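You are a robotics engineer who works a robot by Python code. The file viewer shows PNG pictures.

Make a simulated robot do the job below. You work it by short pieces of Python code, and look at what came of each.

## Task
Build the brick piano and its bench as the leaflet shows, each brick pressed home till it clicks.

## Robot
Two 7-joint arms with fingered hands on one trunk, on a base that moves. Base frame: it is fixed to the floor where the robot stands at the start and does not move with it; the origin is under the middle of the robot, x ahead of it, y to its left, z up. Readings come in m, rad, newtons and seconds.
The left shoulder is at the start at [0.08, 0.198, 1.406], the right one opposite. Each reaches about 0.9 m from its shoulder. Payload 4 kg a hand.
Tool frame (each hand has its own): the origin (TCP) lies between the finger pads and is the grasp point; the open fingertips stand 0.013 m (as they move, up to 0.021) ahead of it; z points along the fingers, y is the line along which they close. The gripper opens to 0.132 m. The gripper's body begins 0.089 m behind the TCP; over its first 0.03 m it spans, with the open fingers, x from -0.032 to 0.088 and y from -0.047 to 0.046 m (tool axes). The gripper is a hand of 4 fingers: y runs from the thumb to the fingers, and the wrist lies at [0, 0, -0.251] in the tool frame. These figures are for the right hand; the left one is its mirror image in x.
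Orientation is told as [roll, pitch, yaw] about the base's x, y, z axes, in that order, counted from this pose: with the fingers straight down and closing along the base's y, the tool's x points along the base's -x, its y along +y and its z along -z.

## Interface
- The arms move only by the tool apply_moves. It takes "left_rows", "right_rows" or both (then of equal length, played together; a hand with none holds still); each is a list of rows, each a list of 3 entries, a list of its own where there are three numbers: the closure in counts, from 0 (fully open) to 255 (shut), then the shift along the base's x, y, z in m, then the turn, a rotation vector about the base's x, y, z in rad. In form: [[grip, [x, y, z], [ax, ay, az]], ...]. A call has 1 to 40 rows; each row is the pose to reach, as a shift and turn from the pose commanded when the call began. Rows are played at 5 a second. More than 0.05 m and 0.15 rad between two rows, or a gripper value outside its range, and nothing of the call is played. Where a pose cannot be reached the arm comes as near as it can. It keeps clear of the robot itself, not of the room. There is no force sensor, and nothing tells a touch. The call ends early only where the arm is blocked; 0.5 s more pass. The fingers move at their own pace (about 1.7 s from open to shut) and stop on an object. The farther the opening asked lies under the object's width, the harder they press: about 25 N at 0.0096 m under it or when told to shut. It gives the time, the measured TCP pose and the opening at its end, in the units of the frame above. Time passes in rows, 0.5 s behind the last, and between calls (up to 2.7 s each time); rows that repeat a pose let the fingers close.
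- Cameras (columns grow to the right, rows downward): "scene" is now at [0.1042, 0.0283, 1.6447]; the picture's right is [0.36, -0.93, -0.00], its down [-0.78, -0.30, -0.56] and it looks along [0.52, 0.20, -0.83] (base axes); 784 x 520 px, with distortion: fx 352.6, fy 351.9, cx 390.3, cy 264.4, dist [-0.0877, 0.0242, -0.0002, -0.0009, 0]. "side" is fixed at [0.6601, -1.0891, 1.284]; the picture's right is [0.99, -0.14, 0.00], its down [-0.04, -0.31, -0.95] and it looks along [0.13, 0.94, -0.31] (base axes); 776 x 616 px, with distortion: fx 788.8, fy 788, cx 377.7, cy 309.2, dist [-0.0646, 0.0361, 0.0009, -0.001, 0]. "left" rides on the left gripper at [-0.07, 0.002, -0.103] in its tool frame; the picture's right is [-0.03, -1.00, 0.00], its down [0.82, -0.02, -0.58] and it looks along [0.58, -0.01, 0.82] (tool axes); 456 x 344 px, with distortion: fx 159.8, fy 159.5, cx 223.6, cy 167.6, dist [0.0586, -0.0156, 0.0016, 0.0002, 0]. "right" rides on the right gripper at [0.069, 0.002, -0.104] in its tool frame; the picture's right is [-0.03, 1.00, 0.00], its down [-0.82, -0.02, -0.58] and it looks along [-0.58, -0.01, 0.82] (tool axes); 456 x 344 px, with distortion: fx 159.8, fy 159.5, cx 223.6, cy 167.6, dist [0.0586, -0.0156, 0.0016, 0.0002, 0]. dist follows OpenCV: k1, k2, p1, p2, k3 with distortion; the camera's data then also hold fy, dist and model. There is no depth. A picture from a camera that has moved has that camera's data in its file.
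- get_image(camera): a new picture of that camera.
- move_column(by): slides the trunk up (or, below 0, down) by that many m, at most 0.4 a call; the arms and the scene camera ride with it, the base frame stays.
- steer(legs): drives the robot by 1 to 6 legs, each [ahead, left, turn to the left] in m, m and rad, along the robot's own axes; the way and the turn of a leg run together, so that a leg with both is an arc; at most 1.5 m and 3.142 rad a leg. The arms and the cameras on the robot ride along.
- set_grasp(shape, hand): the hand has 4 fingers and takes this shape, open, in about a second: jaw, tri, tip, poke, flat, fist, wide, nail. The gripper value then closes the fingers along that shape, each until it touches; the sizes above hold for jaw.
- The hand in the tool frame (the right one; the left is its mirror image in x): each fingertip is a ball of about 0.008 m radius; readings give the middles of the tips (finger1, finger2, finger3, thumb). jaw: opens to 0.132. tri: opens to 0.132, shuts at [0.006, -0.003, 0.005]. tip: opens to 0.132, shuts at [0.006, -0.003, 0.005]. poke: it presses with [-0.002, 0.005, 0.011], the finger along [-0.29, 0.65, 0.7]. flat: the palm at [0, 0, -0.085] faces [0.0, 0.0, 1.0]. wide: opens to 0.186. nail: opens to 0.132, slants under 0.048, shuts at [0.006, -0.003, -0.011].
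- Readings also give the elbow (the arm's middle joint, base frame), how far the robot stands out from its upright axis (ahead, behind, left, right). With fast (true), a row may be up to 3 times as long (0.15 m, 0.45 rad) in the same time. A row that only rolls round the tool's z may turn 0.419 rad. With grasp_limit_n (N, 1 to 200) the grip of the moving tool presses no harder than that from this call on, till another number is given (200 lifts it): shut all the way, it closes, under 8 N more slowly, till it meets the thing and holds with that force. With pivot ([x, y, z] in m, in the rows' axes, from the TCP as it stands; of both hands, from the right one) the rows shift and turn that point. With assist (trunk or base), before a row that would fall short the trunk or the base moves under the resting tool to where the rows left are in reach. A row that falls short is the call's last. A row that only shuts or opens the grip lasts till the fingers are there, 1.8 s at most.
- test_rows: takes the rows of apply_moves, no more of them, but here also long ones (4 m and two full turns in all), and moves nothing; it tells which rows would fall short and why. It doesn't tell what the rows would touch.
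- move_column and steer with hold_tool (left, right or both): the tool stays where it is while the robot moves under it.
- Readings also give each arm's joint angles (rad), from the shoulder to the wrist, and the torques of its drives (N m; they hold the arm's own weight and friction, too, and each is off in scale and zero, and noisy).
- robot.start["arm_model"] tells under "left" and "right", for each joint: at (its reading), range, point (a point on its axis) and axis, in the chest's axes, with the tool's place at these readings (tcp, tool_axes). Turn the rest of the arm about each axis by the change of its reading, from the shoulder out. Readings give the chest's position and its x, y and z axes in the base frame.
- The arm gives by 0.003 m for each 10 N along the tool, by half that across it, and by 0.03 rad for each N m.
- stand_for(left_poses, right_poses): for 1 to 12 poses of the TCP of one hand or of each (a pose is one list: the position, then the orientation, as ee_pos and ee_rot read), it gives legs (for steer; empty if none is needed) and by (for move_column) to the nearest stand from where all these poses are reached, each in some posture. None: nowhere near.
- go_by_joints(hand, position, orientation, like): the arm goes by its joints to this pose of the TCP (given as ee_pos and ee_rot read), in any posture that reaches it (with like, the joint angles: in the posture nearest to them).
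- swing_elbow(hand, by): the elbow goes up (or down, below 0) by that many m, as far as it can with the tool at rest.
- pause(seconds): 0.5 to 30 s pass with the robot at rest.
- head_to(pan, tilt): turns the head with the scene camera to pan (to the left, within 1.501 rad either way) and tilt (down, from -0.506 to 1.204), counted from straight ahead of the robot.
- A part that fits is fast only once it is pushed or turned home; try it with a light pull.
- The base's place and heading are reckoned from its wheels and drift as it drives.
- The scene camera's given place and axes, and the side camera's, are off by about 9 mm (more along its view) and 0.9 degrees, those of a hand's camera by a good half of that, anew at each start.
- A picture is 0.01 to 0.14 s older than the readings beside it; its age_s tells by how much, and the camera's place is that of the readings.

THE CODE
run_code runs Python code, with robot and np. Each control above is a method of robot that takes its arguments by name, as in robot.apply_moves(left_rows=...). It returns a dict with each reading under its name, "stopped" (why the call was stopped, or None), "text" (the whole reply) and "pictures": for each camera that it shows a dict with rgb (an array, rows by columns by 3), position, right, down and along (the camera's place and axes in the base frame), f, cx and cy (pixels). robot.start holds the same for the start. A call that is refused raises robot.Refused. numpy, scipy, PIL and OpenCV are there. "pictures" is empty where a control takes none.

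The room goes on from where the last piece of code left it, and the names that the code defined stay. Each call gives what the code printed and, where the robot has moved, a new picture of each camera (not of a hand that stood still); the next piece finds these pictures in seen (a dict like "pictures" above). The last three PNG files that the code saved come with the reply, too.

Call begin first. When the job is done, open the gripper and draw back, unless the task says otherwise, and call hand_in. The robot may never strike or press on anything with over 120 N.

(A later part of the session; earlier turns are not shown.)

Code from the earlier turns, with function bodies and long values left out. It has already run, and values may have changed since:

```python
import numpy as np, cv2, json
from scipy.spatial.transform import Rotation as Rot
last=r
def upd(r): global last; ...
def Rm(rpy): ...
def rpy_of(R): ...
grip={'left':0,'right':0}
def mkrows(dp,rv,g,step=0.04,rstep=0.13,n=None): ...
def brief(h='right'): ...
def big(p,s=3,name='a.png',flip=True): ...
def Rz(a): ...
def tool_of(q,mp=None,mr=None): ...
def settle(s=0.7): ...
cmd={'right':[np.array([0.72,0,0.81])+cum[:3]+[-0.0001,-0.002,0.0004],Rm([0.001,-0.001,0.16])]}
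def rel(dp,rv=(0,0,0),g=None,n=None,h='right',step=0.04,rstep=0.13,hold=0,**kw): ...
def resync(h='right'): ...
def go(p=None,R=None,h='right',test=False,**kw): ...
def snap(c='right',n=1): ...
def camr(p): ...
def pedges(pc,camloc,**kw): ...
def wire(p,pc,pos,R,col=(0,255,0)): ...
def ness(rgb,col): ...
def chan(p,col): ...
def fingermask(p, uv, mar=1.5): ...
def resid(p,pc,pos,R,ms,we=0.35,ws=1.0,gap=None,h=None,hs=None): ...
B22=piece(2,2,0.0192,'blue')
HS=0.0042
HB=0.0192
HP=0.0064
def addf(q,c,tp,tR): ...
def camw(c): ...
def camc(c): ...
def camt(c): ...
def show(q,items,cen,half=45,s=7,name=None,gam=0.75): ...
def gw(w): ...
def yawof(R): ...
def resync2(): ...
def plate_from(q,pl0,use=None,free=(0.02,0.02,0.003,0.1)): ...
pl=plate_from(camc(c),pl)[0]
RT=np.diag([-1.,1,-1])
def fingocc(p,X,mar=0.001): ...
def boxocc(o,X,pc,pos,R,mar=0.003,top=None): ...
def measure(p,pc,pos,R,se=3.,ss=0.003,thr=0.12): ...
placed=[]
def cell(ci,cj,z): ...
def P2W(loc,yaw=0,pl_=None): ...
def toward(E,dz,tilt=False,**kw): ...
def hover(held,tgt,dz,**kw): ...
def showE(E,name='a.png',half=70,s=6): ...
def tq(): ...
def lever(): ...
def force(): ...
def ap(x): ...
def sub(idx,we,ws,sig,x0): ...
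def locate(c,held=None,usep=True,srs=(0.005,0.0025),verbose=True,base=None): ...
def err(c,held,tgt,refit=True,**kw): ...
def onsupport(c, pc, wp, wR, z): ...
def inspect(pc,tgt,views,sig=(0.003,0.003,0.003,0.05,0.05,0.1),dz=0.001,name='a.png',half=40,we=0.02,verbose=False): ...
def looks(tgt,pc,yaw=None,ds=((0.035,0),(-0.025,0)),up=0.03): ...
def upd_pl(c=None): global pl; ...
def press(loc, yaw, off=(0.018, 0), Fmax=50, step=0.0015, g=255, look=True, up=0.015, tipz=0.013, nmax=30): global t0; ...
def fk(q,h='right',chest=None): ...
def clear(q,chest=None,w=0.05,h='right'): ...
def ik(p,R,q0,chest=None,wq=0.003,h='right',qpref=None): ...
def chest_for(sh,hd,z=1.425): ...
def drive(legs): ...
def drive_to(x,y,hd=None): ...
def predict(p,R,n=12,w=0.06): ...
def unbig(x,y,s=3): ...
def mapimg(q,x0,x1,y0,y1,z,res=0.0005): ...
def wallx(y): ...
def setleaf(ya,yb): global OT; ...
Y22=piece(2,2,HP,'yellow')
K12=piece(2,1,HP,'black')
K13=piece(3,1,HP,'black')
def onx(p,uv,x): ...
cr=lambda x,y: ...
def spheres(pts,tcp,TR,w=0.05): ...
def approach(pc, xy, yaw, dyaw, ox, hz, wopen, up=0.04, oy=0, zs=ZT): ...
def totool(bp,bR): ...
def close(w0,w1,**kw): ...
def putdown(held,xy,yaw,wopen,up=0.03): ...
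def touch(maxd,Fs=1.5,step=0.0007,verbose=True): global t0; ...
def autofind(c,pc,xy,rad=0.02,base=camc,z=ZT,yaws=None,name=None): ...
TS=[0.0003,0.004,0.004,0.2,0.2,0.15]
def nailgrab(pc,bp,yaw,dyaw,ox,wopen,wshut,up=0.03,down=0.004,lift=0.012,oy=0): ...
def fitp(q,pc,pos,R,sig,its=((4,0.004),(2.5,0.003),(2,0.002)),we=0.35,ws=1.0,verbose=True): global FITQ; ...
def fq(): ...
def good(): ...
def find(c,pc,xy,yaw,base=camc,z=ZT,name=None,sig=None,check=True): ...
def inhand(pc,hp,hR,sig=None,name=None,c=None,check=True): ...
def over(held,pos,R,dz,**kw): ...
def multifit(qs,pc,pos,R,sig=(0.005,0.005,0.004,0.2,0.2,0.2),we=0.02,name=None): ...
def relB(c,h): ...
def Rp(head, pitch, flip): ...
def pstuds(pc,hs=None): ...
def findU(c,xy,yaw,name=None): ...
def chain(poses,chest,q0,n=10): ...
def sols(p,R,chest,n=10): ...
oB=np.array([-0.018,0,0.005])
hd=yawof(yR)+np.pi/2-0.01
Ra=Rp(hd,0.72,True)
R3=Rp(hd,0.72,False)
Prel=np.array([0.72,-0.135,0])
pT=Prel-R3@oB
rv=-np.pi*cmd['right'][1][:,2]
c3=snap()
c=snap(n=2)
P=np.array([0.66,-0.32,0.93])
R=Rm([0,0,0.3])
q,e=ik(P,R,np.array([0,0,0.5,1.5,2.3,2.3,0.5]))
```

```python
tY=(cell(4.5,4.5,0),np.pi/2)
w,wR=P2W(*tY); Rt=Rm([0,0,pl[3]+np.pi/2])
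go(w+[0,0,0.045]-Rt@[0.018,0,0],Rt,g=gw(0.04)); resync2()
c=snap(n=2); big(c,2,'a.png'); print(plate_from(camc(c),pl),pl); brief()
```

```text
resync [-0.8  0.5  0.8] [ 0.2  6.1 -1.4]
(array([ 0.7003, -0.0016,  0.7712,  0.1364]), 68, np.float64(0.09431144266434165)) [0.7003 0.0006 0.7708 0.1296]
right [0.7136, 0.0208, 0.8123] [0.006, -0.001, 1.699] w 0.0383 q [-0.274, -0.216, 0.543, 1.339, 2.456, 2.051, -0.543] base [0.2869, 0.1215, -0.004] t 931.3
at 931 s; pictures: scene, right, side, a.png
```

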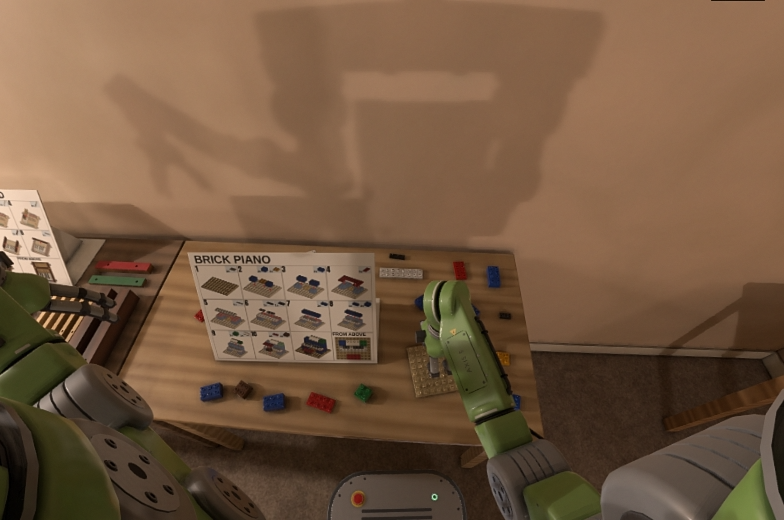

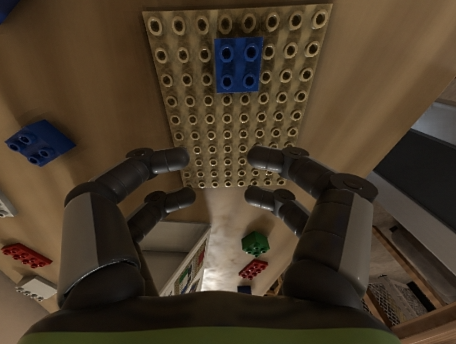

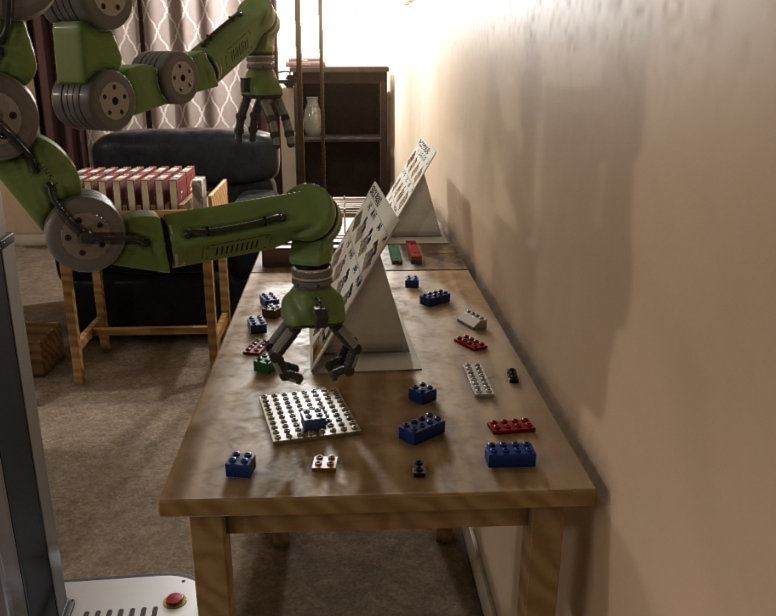

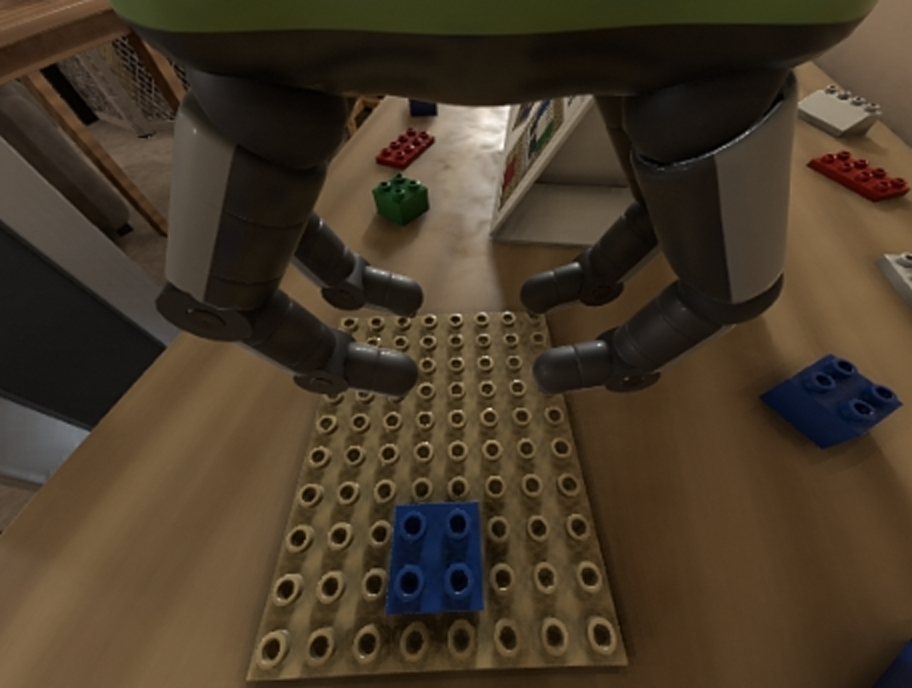

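```python
pl=plate_from(camc(c),pl)[0]; pl[2]=0.7708; upd_pl(c)
def path(wps,g=None,hold=0,rstep=0.13,**kw):
    # wps: list of (p,R or None,step)
    if g is not None: grip['right']=g
    p0,R0_=cmd['right']; pp,Rq=p0,R0_; rows=[]
    for p,R,st in wps:
        p=np.array(p,float); R=Rq if R is None else R; rv=Rot.from_matrix(R@Rq.T).as_rotvec()
        n=max(1,int(np.ceil(max(np.linalg.norm(p-pp)/st,np.linalg.norm(rv)/rstep))))
        for i in range(1,n+1):
            Ri=Rot.from_rotvec(rv*i/n).as_matrix()@Rq
            rows.append([int(grip['right']),[float(v) for v in pp+(p-pp)*i/n-p0],[float(v) for v in Rot.from_matrix(Ri@R0_.T).as_rotvec()]])
        pp,Rq=p,R
    rows+=[rows[-1]]*hold
    r=upd(robot.apply_moves(right_rows=rows,**kw))
    if r['stopped'] or 'short' in r['text']: resync(); raise RuntimeError('stopped '+str(r['stopped'])+r['text'][-300:])
    cmd['right']=[pp,Rq]; return r
yaw=-0.1766+np.pi/2
go(np.array([0.717,-0.160,0.805])-Rt@[0.018,0,0],Rt)
bp,bR=approach(Y22,(0.717,-0.160),yaw,0,0.018,-0.001,0.040,up=0.03)
settle(0.5); ok,F=touch(0.008); rel([0,0,-0.004],hold=2); settle(0.5); F=force(); print('down force',F)
hp,hR=totool(bp,bR); h0=inhand(Y22,np.array([0.018,0,-0.003]),hR)
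tS=last['t']; rel([0,0,0],g=255,hold=1)
p0=cmd['right'][0]; path([(p0+[0,0,0.013],None,0.007)])
held=inhand(*h0,sig=TS)
gp,gR=P2W(*tY); Rt=Rm([0,0,rpy_of(gR@held[2].T)[2]]); pt=gp-Rt@held[1]
path([(np.r_[p0[:2],0.799],None,0.015),(np.r_[pt[:2]+[0,-0.01],0.799],Rt,0.03),(np.r_[pt[:2],0.7745],None,0.01)],hold=1)
c=snap(); held=inhand(*held,sig=TS,c=c); E=err(c,held,tY,refit=False)
d=E['gp']-E['wp']; rv=[0,0,-E['er'][2]]
rel([d[0],d[1],0.7695-E['tp'][2]],rv,n=2,pivot=[float(v) for v in E['wp']-E['tp']]) if False else None
Rn=Rz(-E['er'][2]); dd=E['gp']+Rn@(E['tp']-E['wp'])-E['tp']; rel([dd[0],dd[1],0.7695-E['tp'][2]],rv,n=2)
c2=snap(); rel([0,0,0],g=gw(0.042),hold=2); print('held for',last['t']-tS); c3=snap()
rel([0,0,0.03],step=0.01)
showE(E,'b.png')
vs=looks(tY,Y22,ds=((0.02,0),(-0.03,0)),up=0.025); x,qs=inspect(Y22,tY,vs,dz=0.004)
```

```text
plate shift [0.  0.1 0.3] 0.1 63 0.09
resync [ 0.1 -0.4  0.3] [-2.3 -1.6 -0.2]
  found [ 0.7176 -0.1576  0.76  ] 1.3972 studs 4/4 rms 0.10
  found [ 0.7172 -0.1575  0.76  ] 1.3937 studs 4/4 rms 0.14
  touch [-0.1, -0.7, -1.3, -0.5, -1.5, -0.0, -0.1, 3.9] z 0.7564
down force 9.888087336630765
  inhand [18.15  0.68 -3.  ] [-0.  -0.  -3.3] w 0.0404 studs 4/4 rms 0.14 t 944.3
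  inhand [18.02  0.6   3.98] [-28.  -27.5 -24.4] w 0.009 studs 4/4 rms 0.06 t 946.7
  inhand [18.03  1.09  4.44] [ 55.  -45.3 -37.9] w 0.0046 studs 3/4 rms 0.02 t 949.3
  loc n 26 rms 0.2 tool-cmd [-0.   0.7  0.3] [ 5.8  0.  -2.3]
 err mm [-0.44  0.72  3.7 ] mrad [ 50.4  54.7 -15.2] inhand [18.03  1.09  4.44]
held for 7.600000000000023
INSPECT mm [-0.04  0.13  1.42] top [0.29 0.02] mrad [10.1 31.   3.3] [(91, 4), (56, 4)] 0.029 loc [(46, 0.14), (42, 0.11)]
at 956 s; pictures: scene, right, side, b.png, a.png
```

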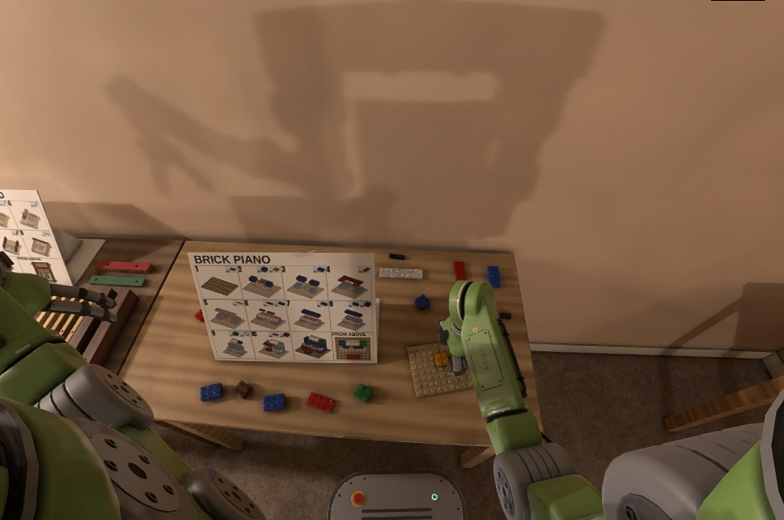

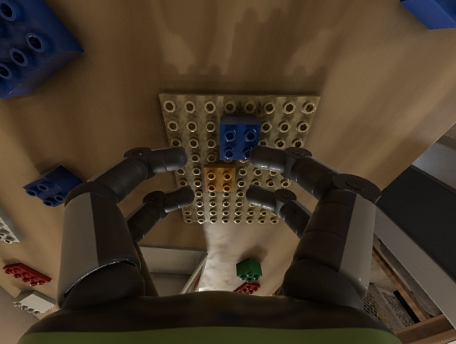

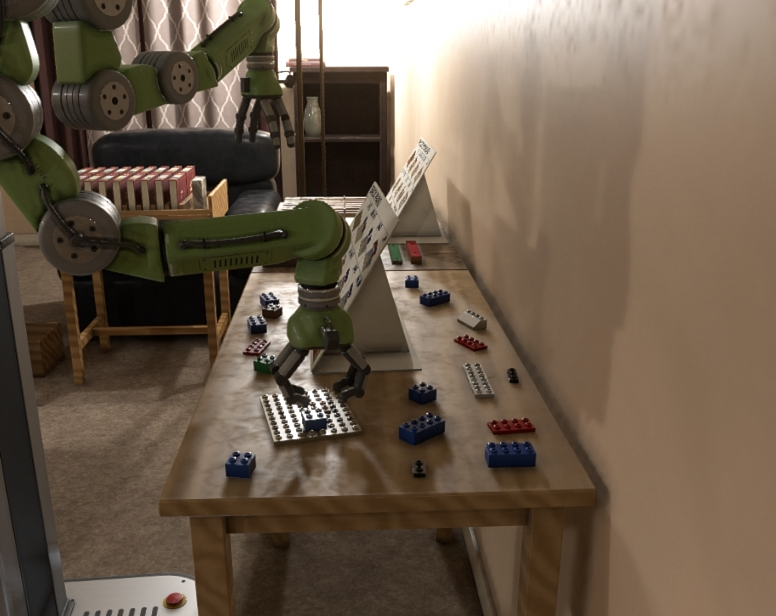

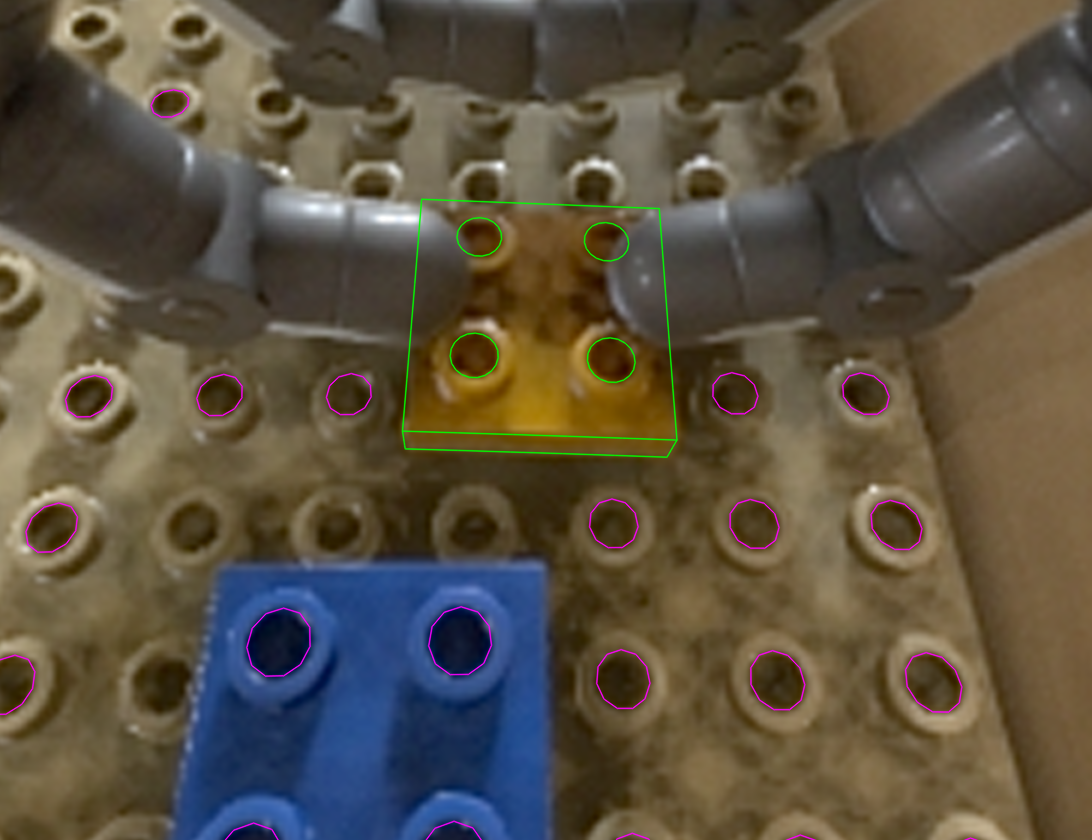

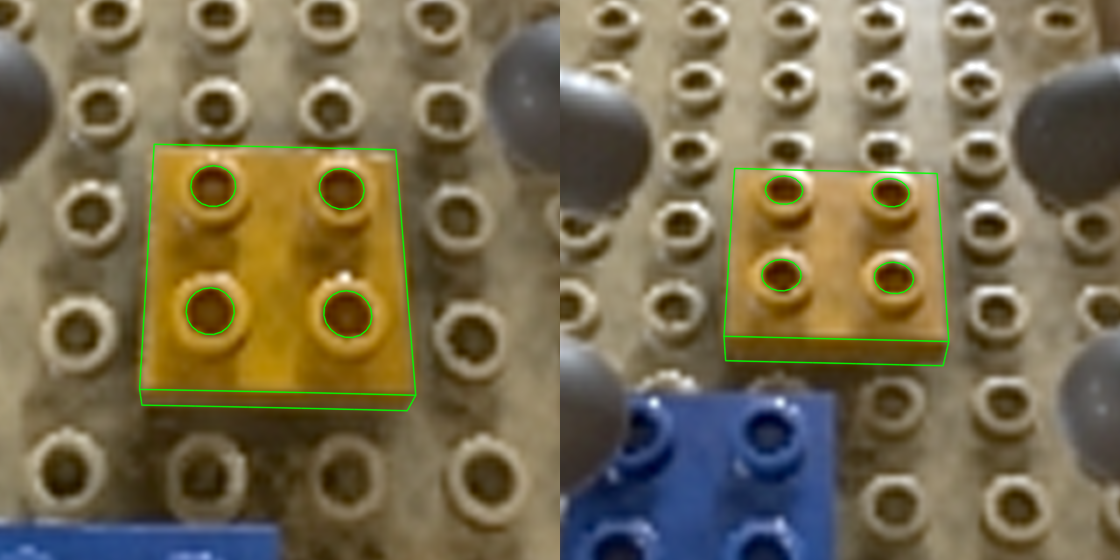

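```python
def shape(s):
    upd(robot.set_grasp(shape=s,hand='right')); grip['right']=0
rel([0,0,0.03]); shape('jaw')
placed.append((Y22,)+tY)
log=press(cell(4.5,4.5,HP+HS),np.pi/2,Fmax=40,step=0.002)
rel([0,0,0.05],step=0.02); placed.pop(); rel([0,0,0],g=gw(0.05),hold=1)
vs=looks(tY,Y22,ds=((0.02,0),(-0.03,0)),up=0.04); x,qs=inspect(Y22,tY,vs,dz=0.000)
```

```text
press offset [-1.3  0.5  3.5] 38
(2.0, 5.1, 0.83, 4.6) (4.0, 7.1, -0.04, 4.7) (6.0, 11.8, -0.12, 4.7) (8.0, 16.8, -0.38, 3.6) (10.0, 18.1, -1.0, 3.8) (12.0, 22.8, -1.89, 4.0) (14.0, 27.3, -1.95, 4.0) (16.0, 32.0, -2.21, 3.6) (18.0, 33.8, -2.39, 3.6) (20.0, 40.9, -2.77, 3.2)
INSPECT mm [-0.08  0.08 -0.  ] top [-0.01  0.03] mrad [4.3 6.6 7.8] [(84, 4), (57, 4)] 0.025 loc [(57, 0.11), (46, 0.1)]
at 977 s; pictures: scene, right, side, a.png
```

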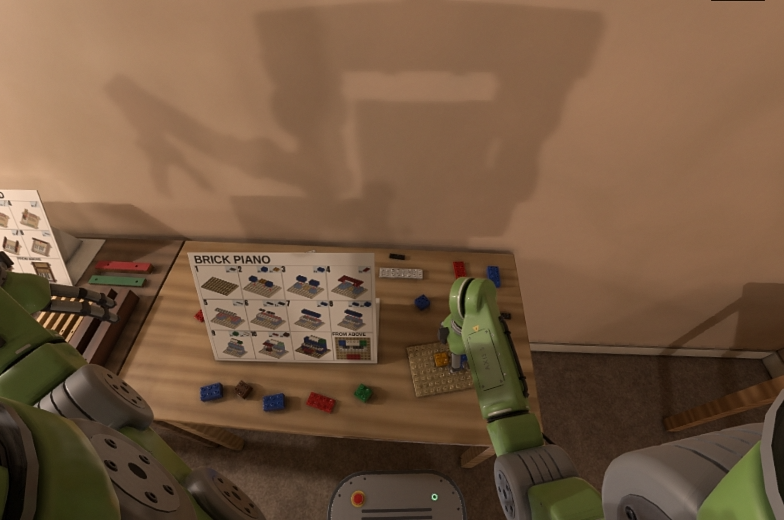

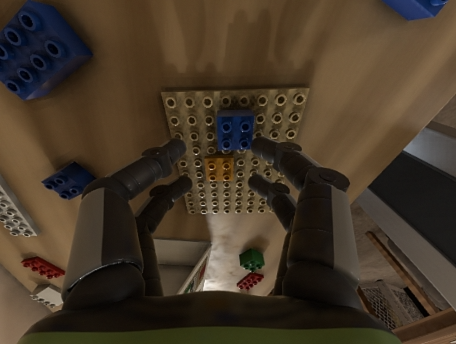

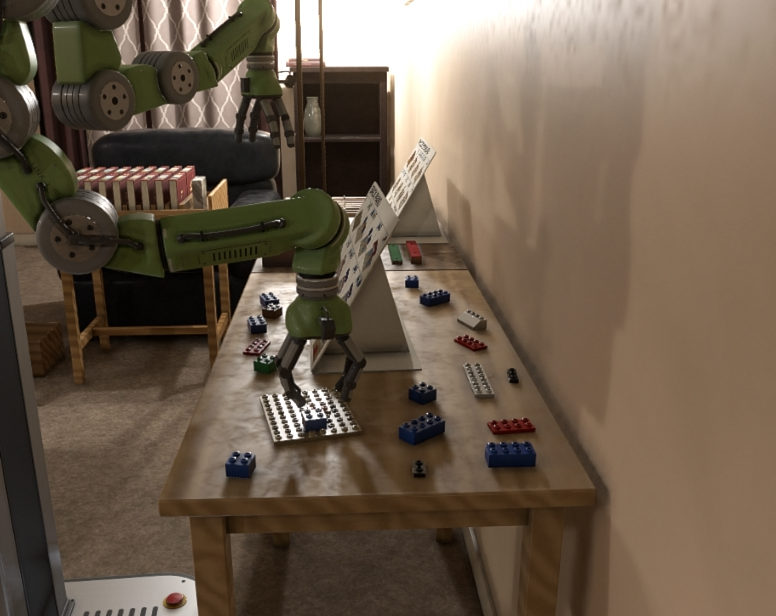

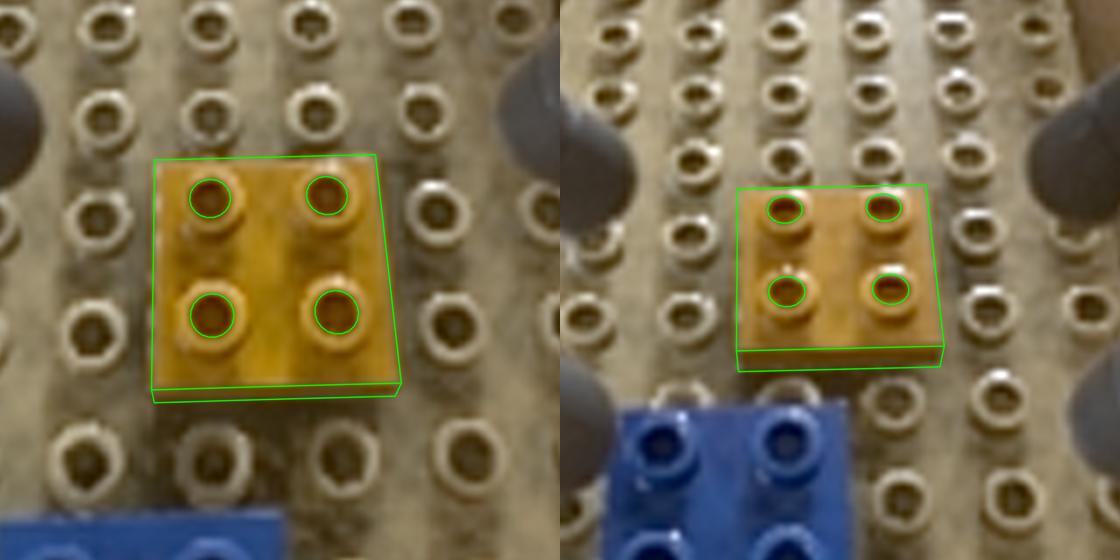

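```python
placed.append((Y22,)+tY)
go([0.625,-0.14,0.84],[0,0,0.9],g=gw(0.04)); resync2()
c=snap(n=2); bp,bR=autofind(c,B22,(0.61,-0.145),0.02,name='a.png'); brief()
```

```text
resync [-0.6  0.1  0.4] [ 2.2 -0.5  2. ]
  auto score 0.45
  found [ 0.6055 -0.1588  0.76  ] -0.2865 studs 4/4 rms 0.05
right [0.6252, -0.1407, 0.8398] [0.001, -0.002, 0.902] w 0.0407 q [0.243, -0.557, 0.616, 1.686, 2.386, 2.168, -0.332] base [0.2869, 0.1215, -0.004] t 979.9
at 980 s; pictures: scene, right, side, a.png
```

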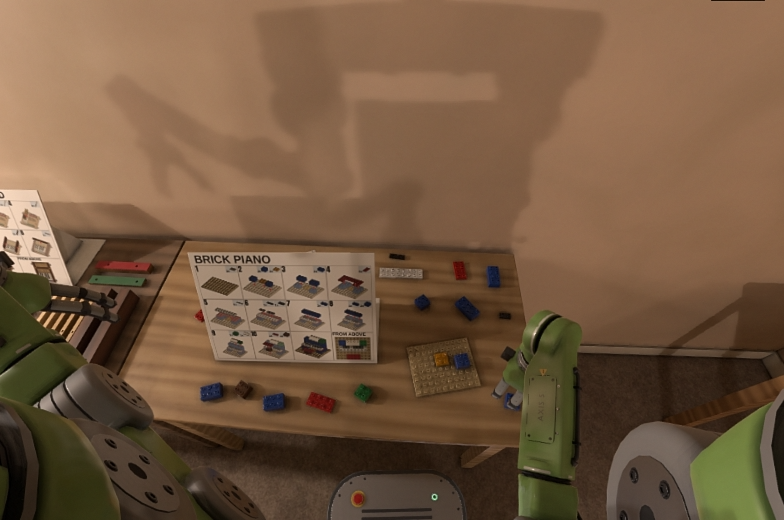

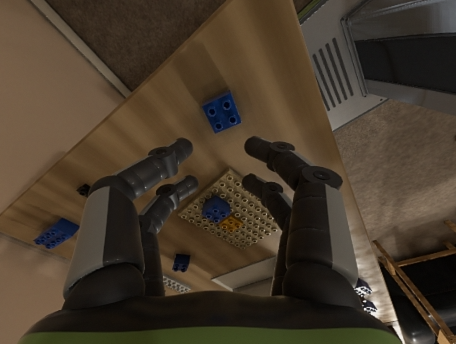

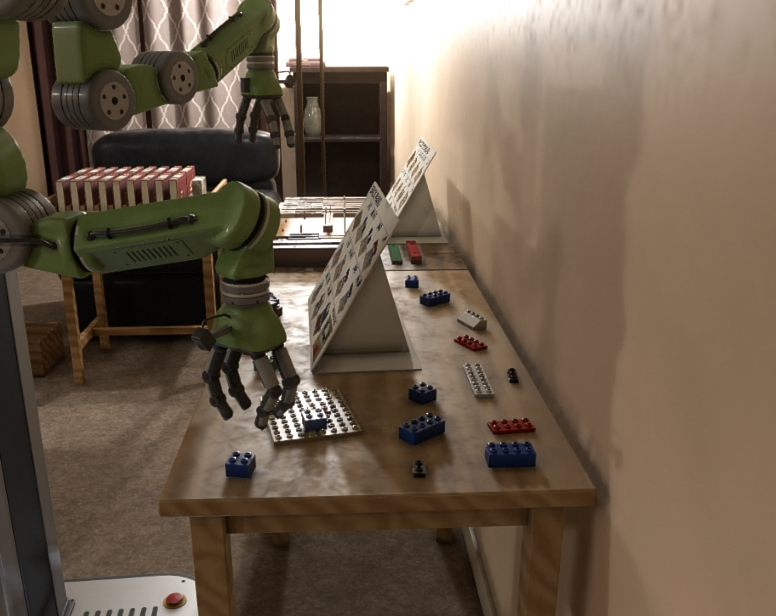

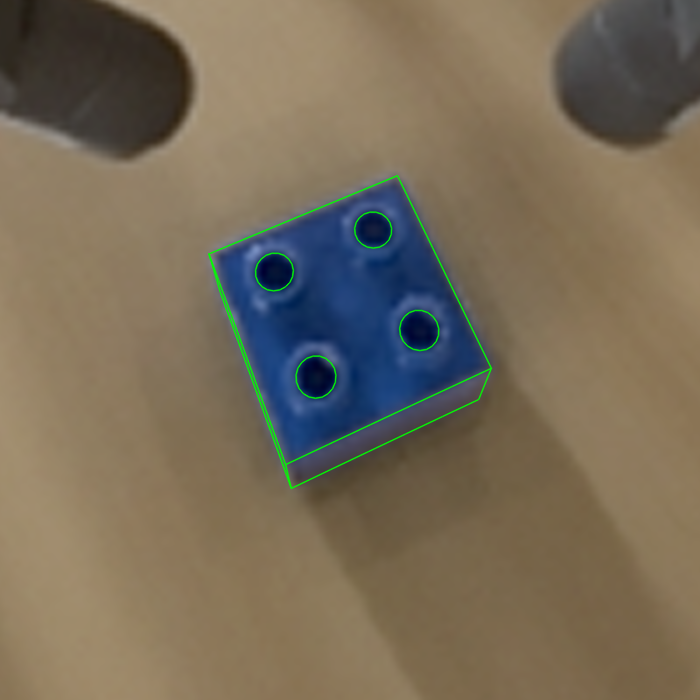

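```python
def pick(pc,xy,yaw,dyaw,ox=0,hz=0.019,wopen=0.046,w0=0.032,w1=0.022,up=0.04,lift=0.02,oy=0):
    bp,bR=approach(pc,xy,yaw,dyaw,ox,hz,wopen,up=up,oy=oy); rel([0,0,-0.003]); settle(0.5)
    hp,hR=totool(bp,bR); h0=inhand(pc,hp,hR)
    close(w0,w1); rel([0,0,lift],step=0.01); settle(0.5)
    return inhand(*h0,sig=TS,name='a.png')
held=pick(B22,bp,yawof(bR),np.pi/4,wopen=0.035,w0=0.016,w1=0.007)
tg=(cell(1.5,3.5,0),0)
rel([0,0,0.03]); hover(held,tg,0.045); hover(held,tg,HS+0.008,step=0.012); settle(0.6)
c=snap(n=2); held=inhand(*held,sig=TS,c=c); E=err(c,held,tg,refit=False); showE(E,'b.png')
```

```text
resync [ 1.1 -0.6 -1.3] [-1.4  0.4 -0.9]
  found [ 0.6065 -0.1591  0.76  ] -0.2851 studs 4/4 rms 0.04
  found [ 0.6057 -0.1594  0.76  ] -0.2832 studs 4/4 rms 0.13
  inhand [-0.59  0.15 19.  ] [  -0.    -0.  -782.2] w 0.0357 studs 4/4 rms 0.09 t 984.9
  inhand [-0.76  0.16 18.32] [   0.6  -10.4 -757.5] w 0.0105 studs 4/4 rms 0.06 t 989.9
  inhand [-0.43 -0.17 18.08] [ -11.    -6.5 -756.8] w 0.0096 studs 4/4 rms 0.04 t 994.9
  loc n 38 rms 0.164 tool-cmd [-0.6  1.4 -0.4] [-2.3  0.9  0.8]
 err mm [-0.46  0.95 12.03] mrad [-9.8 -8.7  1.6] inhand [-0.43 -0.17 18.08]
at 995 s; pictures: scene, right, side, a.png, b.png
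```

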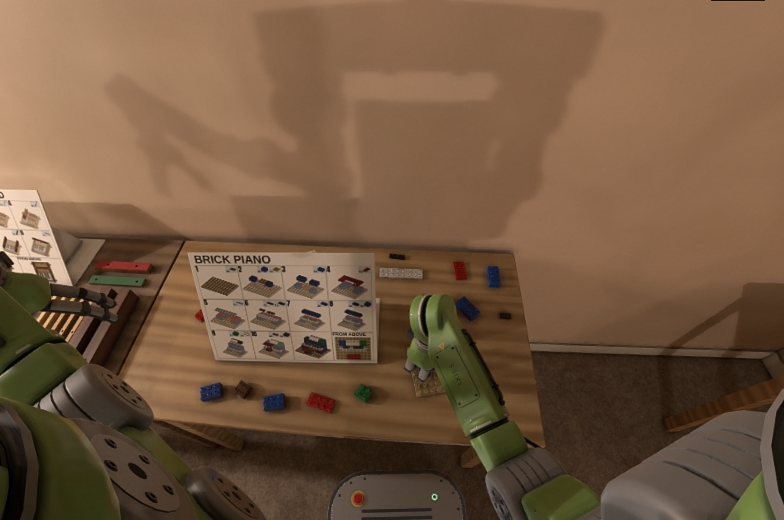

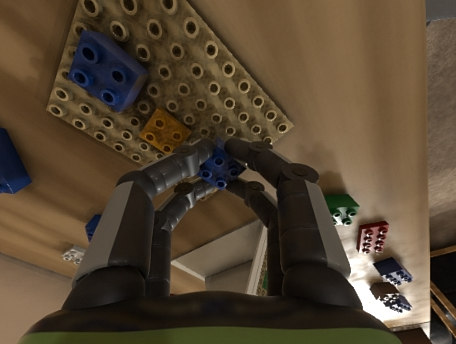

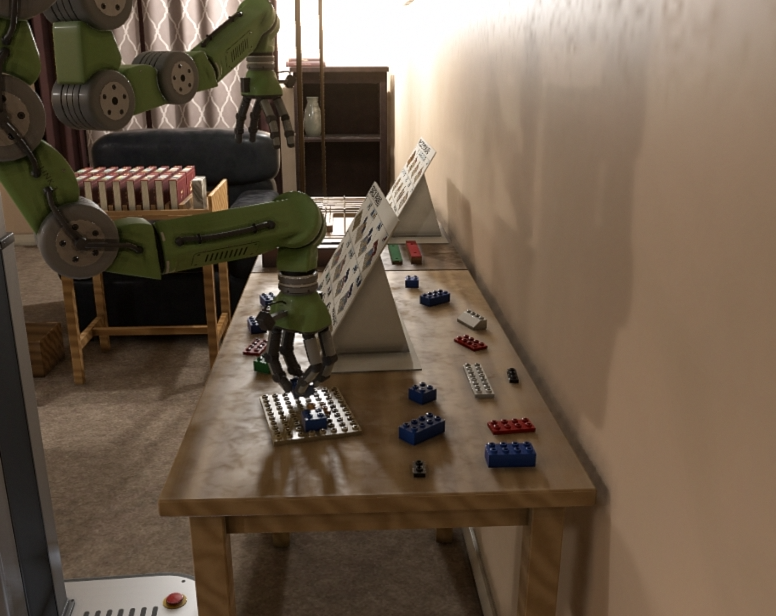

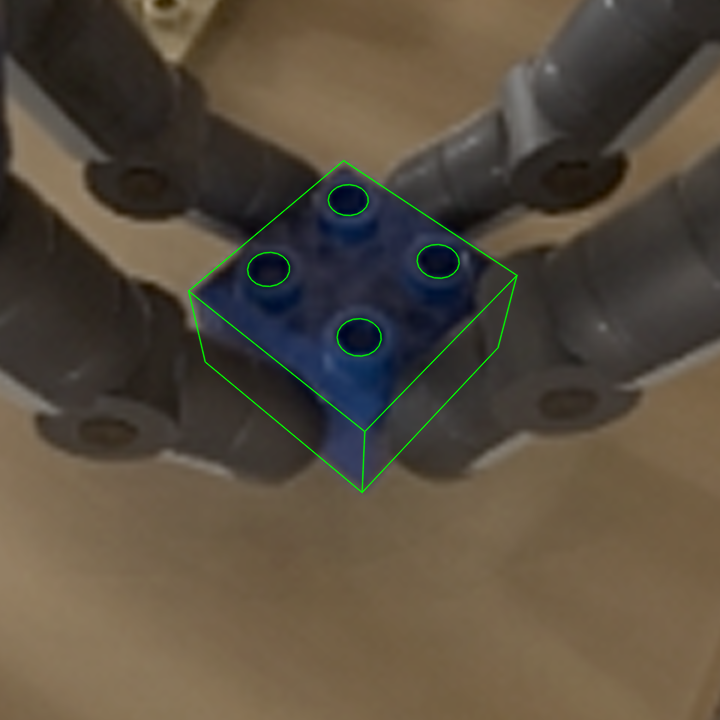

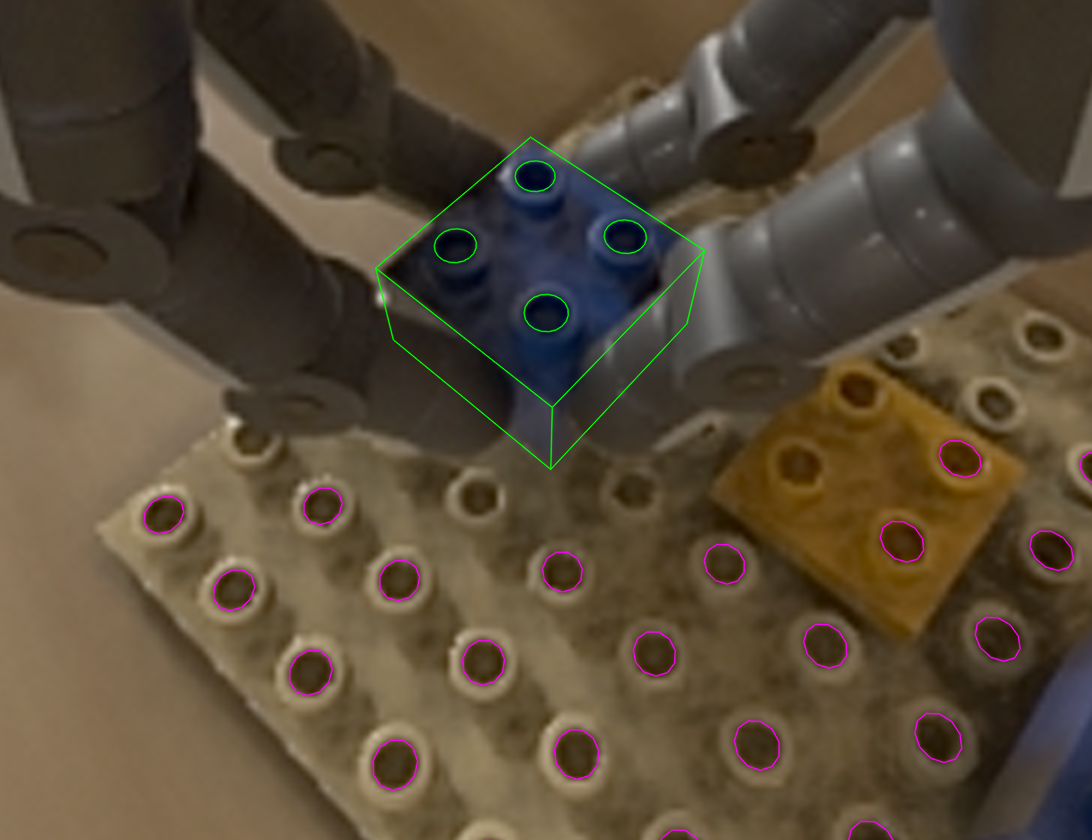

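```python
def look(held,tg,sig=TS):
    c=snap(n=2); held=inhand(*held,sig=sig,c=c); return held,err(c,held,tg,refit=False)
def setdown(held,tg,E,Fs=4,tol=0.0004,sig=TS):
    for i in range(3):
        toward(E,HS+0.002,step=0.008); settle(0.5); held,E=look(held,tg,sig)
        if np.linalg.norm(E['e'][:2])<tol and abs(E['er'][2])<0.008: break
    else: toward(E,HS+0.002); settle(0.5)
    touch(0.008,Fs,step=0.001); settle(0.5); held,E=look(held,tg,sig); return held,E
held,E=setdown(held,tg,E)
rel([0,0,0],g=gw(0.032),hold=2); rel([0,0,0.03],step=0.01)
rel([0,0,0],g=gw(0.05))
vs=looks(tg,B22,ds=((0.02,0),(-0.03,0)),up=0.035); x,qs=inspect(B22,tg,vs,dz=0.003)
```

```text
inhand [-0.36 -0.14 18.14] [ -12.8   -2.8 -758.8] w 0.0096 studs 4/4 rms 0.03 t 996.1
  loc n 36 rms 0.184 tool-cmd [-1.3  1.8 -0.6] [-3.1  1.3  1.8]
 err mm [-0.7   0.49  5.92] mrad [-13.5  -5.4  -1. ] inhand [-0.36 -0.14 18.14]
  inhand [-0.26 -0.14 18.06] [ -13.4   -0.9 -757.6] w 0.0096 studs 4/4 rms 0.03 t 997.0
  loc n 37 rms 0.191 tool-cmd [-1.2  2.  -0.4] [-3.7  2.1  1. ]
 err mm [0.01 0.13 6.52] mrad [-15.2  -3.    0.4] inhand [-0.26 -0.14 18.06]
  touch [0.3, 0.0, 0.5, 4.0, 6.8] z 0.7866
  inhand [-0.65  0.15 17.22] [  11.9   -7.8 -745.2] w 0.0104 studs 4/4 rms 0.04 t 1003.0
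  loc n 36 rms 0.192 tool-cmd [-0.2  1.   1.5] [-0.4  0.7  1.4]
 err mm [ 1.01 -0.47  4.25] mrad [13.3 -2.1 13.1] inhand [-0.65  0.15 17.22]
INSPECT mm [ 0.35 -0.94  4.91] top [ 0.51 -1.26] mrad [ 13.8   6.9 -22. ] [(95, 4), (68, 4)] 0.032 loc [(48, 0.16), (44, 0.12)]
at 1009 s; pictures: scene, right, side, a.png
```

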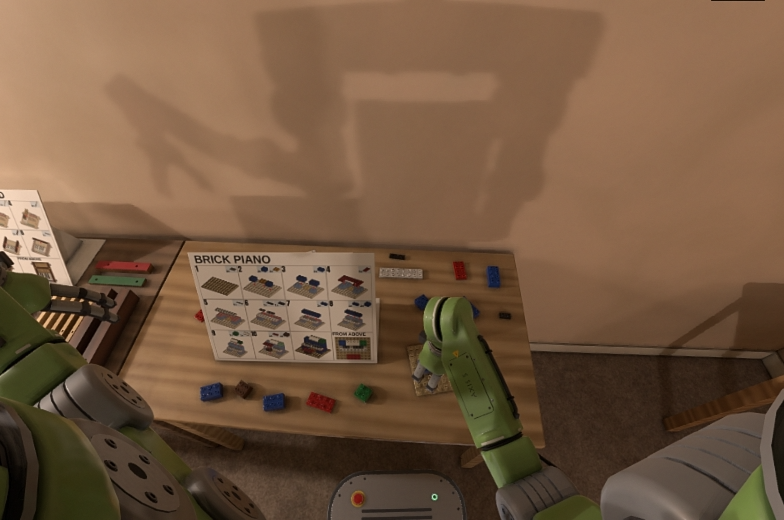

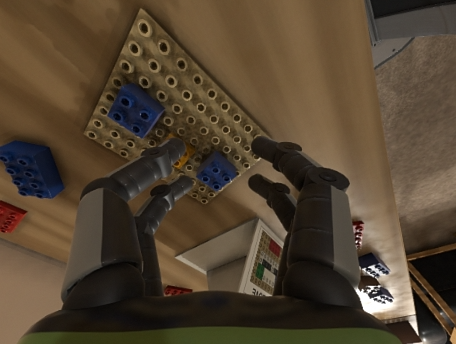

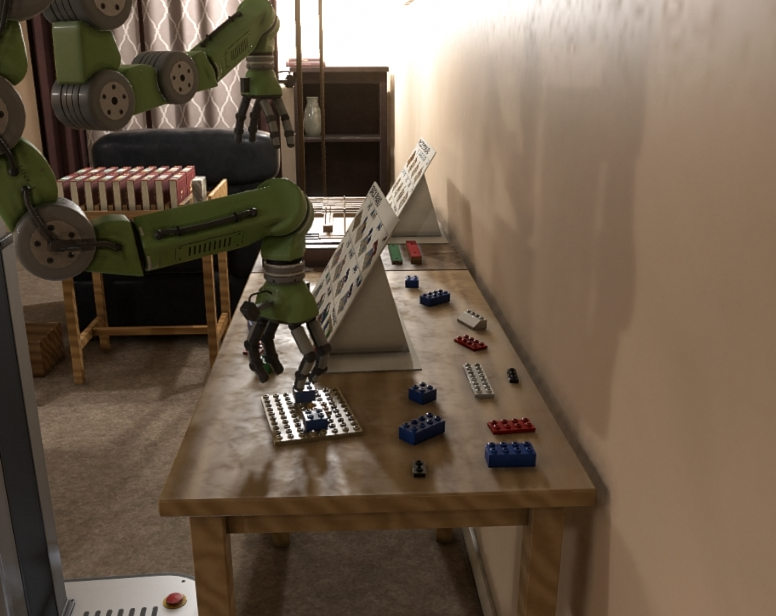

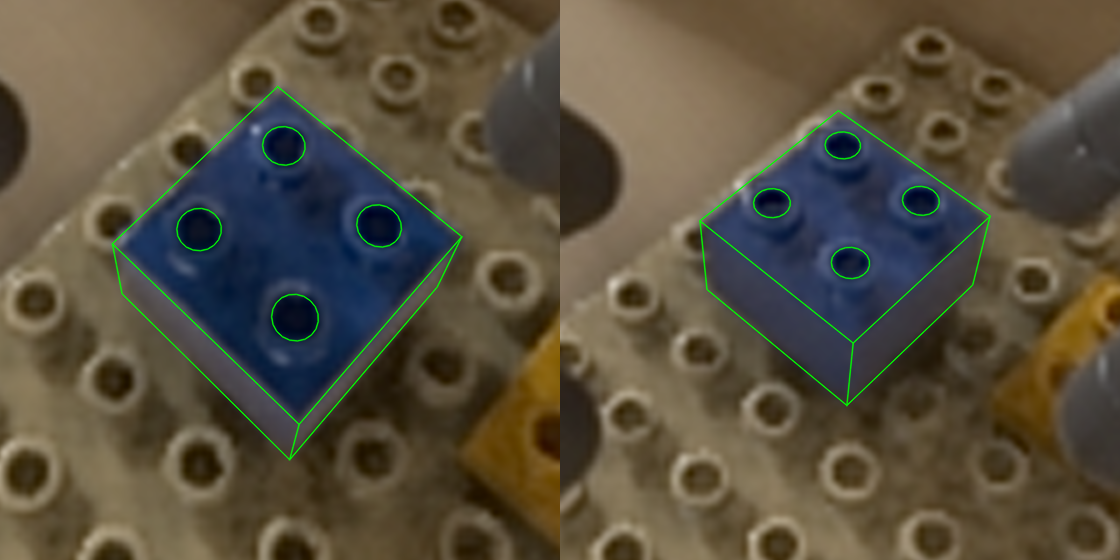

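```python
gp,gR=P2W(*tg); Rt=Rm([0,0,pl[3]+np.pi/4]); 
go(gp+[0,0,HS+0.019+0.03],Rt,g=gw(0.034)); go(gp+[0,0,HS+0.019],step=0.01); settle(0.6)
q=locate(snap(n=2)); tp,tR=tool_of(q); d=gp+[0,0,HS+0.019]-tp; rel(d); settle(0.5); tb=tq()[3]
close(0.016,0.007)
t0=tb; print('F',force())
held=inhand(B22,np.array([-0.0004,0,0.018]),RT@Rz(-np.pi/4),sig=[0.001,0.004,0.004,0.2,0.2,0.15])
def align(held,tg,n=4,tol=0.00035,sig=TS,gain=1.0):
    for i in range(n):
        held,E=look(held,tg,sig); print('   F',round(force(),1))
        if np.linalg.norm(E['e'][:2])<tol and abs(E['er'][2])<0.01: break
        Rn=Rz(-E['er'][2]); dd=E['gp']+Rn@(E['tp']-E['wp'])-E['tp']; rel([gain*dd[0],gain*dd[1],0],[0,0,-E['er'][2]],hold=2); settle(0.5)
    return held,E
held,E=align(held,tg)
for i in range(4):
    rel([0,0,-0.001],hold=2); settle(0.5); held,E=look(held,tg); print('   F',round(force(),1))
    if force()>6: break
```

```text
loc n 40 rms 0.197 tool-cmd [-2.7  2.7 -0.1] [ 0.6 -0.4  1.1]
F -0.19439255065162048
  inhand [-0.44  0.05 16.95] [   7.5   -7.2 -779.7] w 0.0105 studs 4/4 rms 0.03 t 1015.9
  inhand [-0.42  0.04 16.94] [   6.6   -6.7 -780.1] w 0.0105 studs 4/4 rms 0.03 t 1015.9
  loc n 36 rms 0.181 tool-cmd [-2.7  1.9 -0.7] [ 0.5 -2.  -0. ]
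 err mm [ 0.18 -0.47  5.6 ] mrad [ 8.7 -5.6  5.3] inhand [-0.42  0.04 16.94]
   F -0.2
  inhand [-0.39  0.04 16.95] [   6.5   -6.2 -780.5] w 0.0105 studs 4/4 rms 0.02 t 1017.1
  loc n 36 rms 0.186 tool-cmd [-2.6  2.3 -0.3] [-0.2 -1.8  5. ]
 err mm [0.14 0.37 6.04] mrad [ 7.7 -4.9  4.5] inhand [-0.39  0.04 16.95]
   F -0.2
  inhand [-0.46  0.14 16.95] [  11.2   -7.1 -778.7] w 0.0105 studs 4/4 rms 0.02 t 1018.3
  loc n 36 rms 0.183 tool-cmd [-2.7  2.5 -0.8] [-1.1 -0.7  0.8]
 err mm [-0.09  0.3   5.54] mrad [11.5 -2.8 -2.4] inhand [-0.46  0.14 16.95]
   F -0.0
  inhand [-0.52  0.17 16.85] [  32.6  -14.4 -776.6] w 0.0106 studs 4/4 rms 0.04 t 1019.9
  loc n 36 rms 0.191 tool-cmd [-2.8  2.3 -0.3] [-1.4 -0.2  0.7]
 err mm [-0.24  0.19  5.13] mrad [33.3 -1.  -0.4] inhand [-0.52  0.17 16.85]
   F -0.1
  inhand [-0.62  0.19 17.33] [  23.3  -12.8 -777.2] w 0.0101 studs 4/4 rms 0.05 t 1021.5
  loc n 35 rms 0.193 tool-cmd [-2.7  2.2 -0.1] [-1.5 -0.4  2.8]
 err mm [-0.06  0.2   3.8 ] mrad [24.2 -3.1  1.1] inhand [-0.62  0.19 17.33]
   F 0.8
  inhand [-0.39  0.02 16.43] [   9.3  -13.4 -781.7] w 0.0105 studs 4/4 rms 0.03 t 1023.1
  loc n 35 rms 0.199 tool-cmd [-2.7  2.2 -0.1] [-1.  -0.7  2.7]
 err mm [-0.11 -0.15  3.75] mrad [12.2 -9.2 -3.4] inhand [-0.39  0.02 16.43]
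   F 3.4
  inhand [-0.54  0.09 16.65] [  15.6  -10.5 -776.9] w 0.0104 studs 4/4 rms 0.03 t 1024.7
  loc n 35 rms 0.192 tool-cmd [-2.9  2.2  0.8] [-1.1 -0.8  2.3]
 err mm [-0.21  0.1   3.38] mrad [16.7 -4.3  0.9] inhand [-0.54  0.09 16.65]
   F 4.3
at 1025 s; pictures: scene, right, side
```

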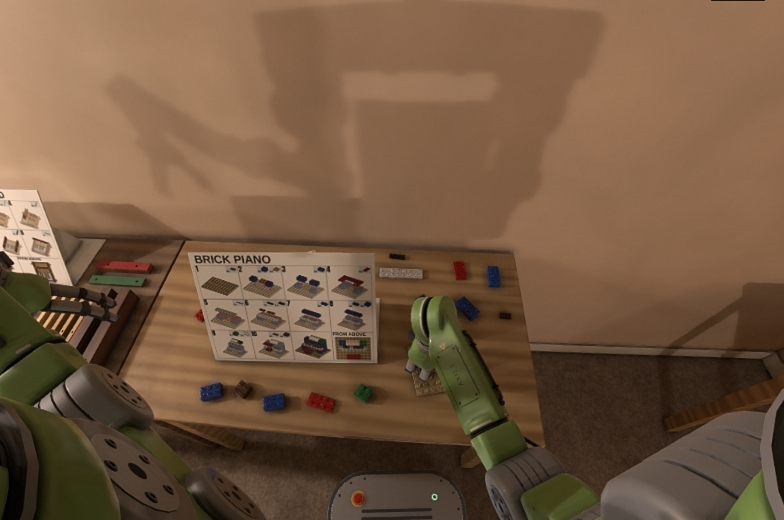

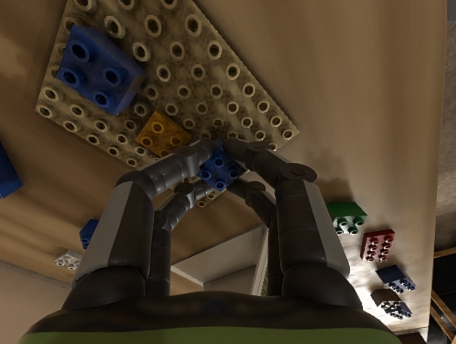

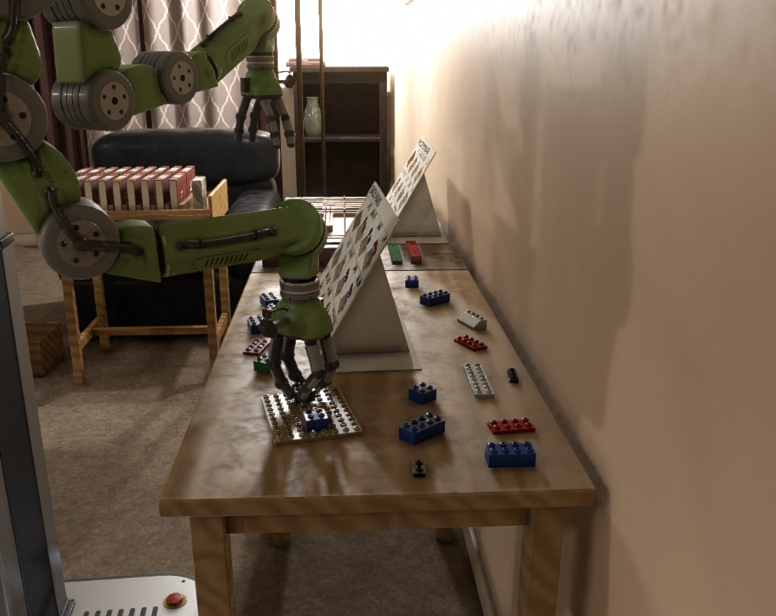

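```python
rel([0,0,-0.002],n=2,hold=2); print(force())
rel([0,0,0],g=gw(0.032),hold=2); rel([0,0,0.035],step=0.012); settle(0.5)
placed.append((B22,)+tg); upd_pl()
log=press(cell(1.5,3.5,HB+HS),np.pi/2,Fmax=40,step=0.002)
rel([0,0,0.05],step=0.02); placed.pop(); rel([0,0,0],g=gw(0.05),hold=1)
vs=looks(tg,B22,ds=((0.02,0),(-0.03,0)),up=0.035); x,qs=inspect(B22,tg,vs,dz=0.000); placed.append((B22,)+tg)
```

```text
7.545077723315492
  plate shift [  5.9  12.6 -19.5] 73.9 12 1.14
 press offset [-1.1  1.2  3.6] 40
(2.0, 0.9, 0.66, 4.4) (4.0, 2.4, -1.13, 4.4) (6.0, 6.4, -2.09, 4.4) (8.0, 7.1, -3.83, 4.4) (10.0, 11.2, -4.1, 4.4) (12.0, 16.5, -1.45, 4.4) (14.0, 18.6, -1.88, 4.3) (16.0, 23.6, -3.91, 4.3) (18.0, 28.0, -4.72, 3.9) (20.0, 32.3, -5.06, 3.8) (22.0, 38.0, -5.23, 3.8) (24.0, 40.2, -4.14, 3.8)
INSPECT mm [1.8  0.46 0.86] top [2.53 0.25] mrad [  8.8  31.  -38.5] [(43, 2), (37, 0)] 0.032 loc [(20, 2.0), (14, 0.28)]
at 1052 s; pictures: scene, right, side, a.png
```

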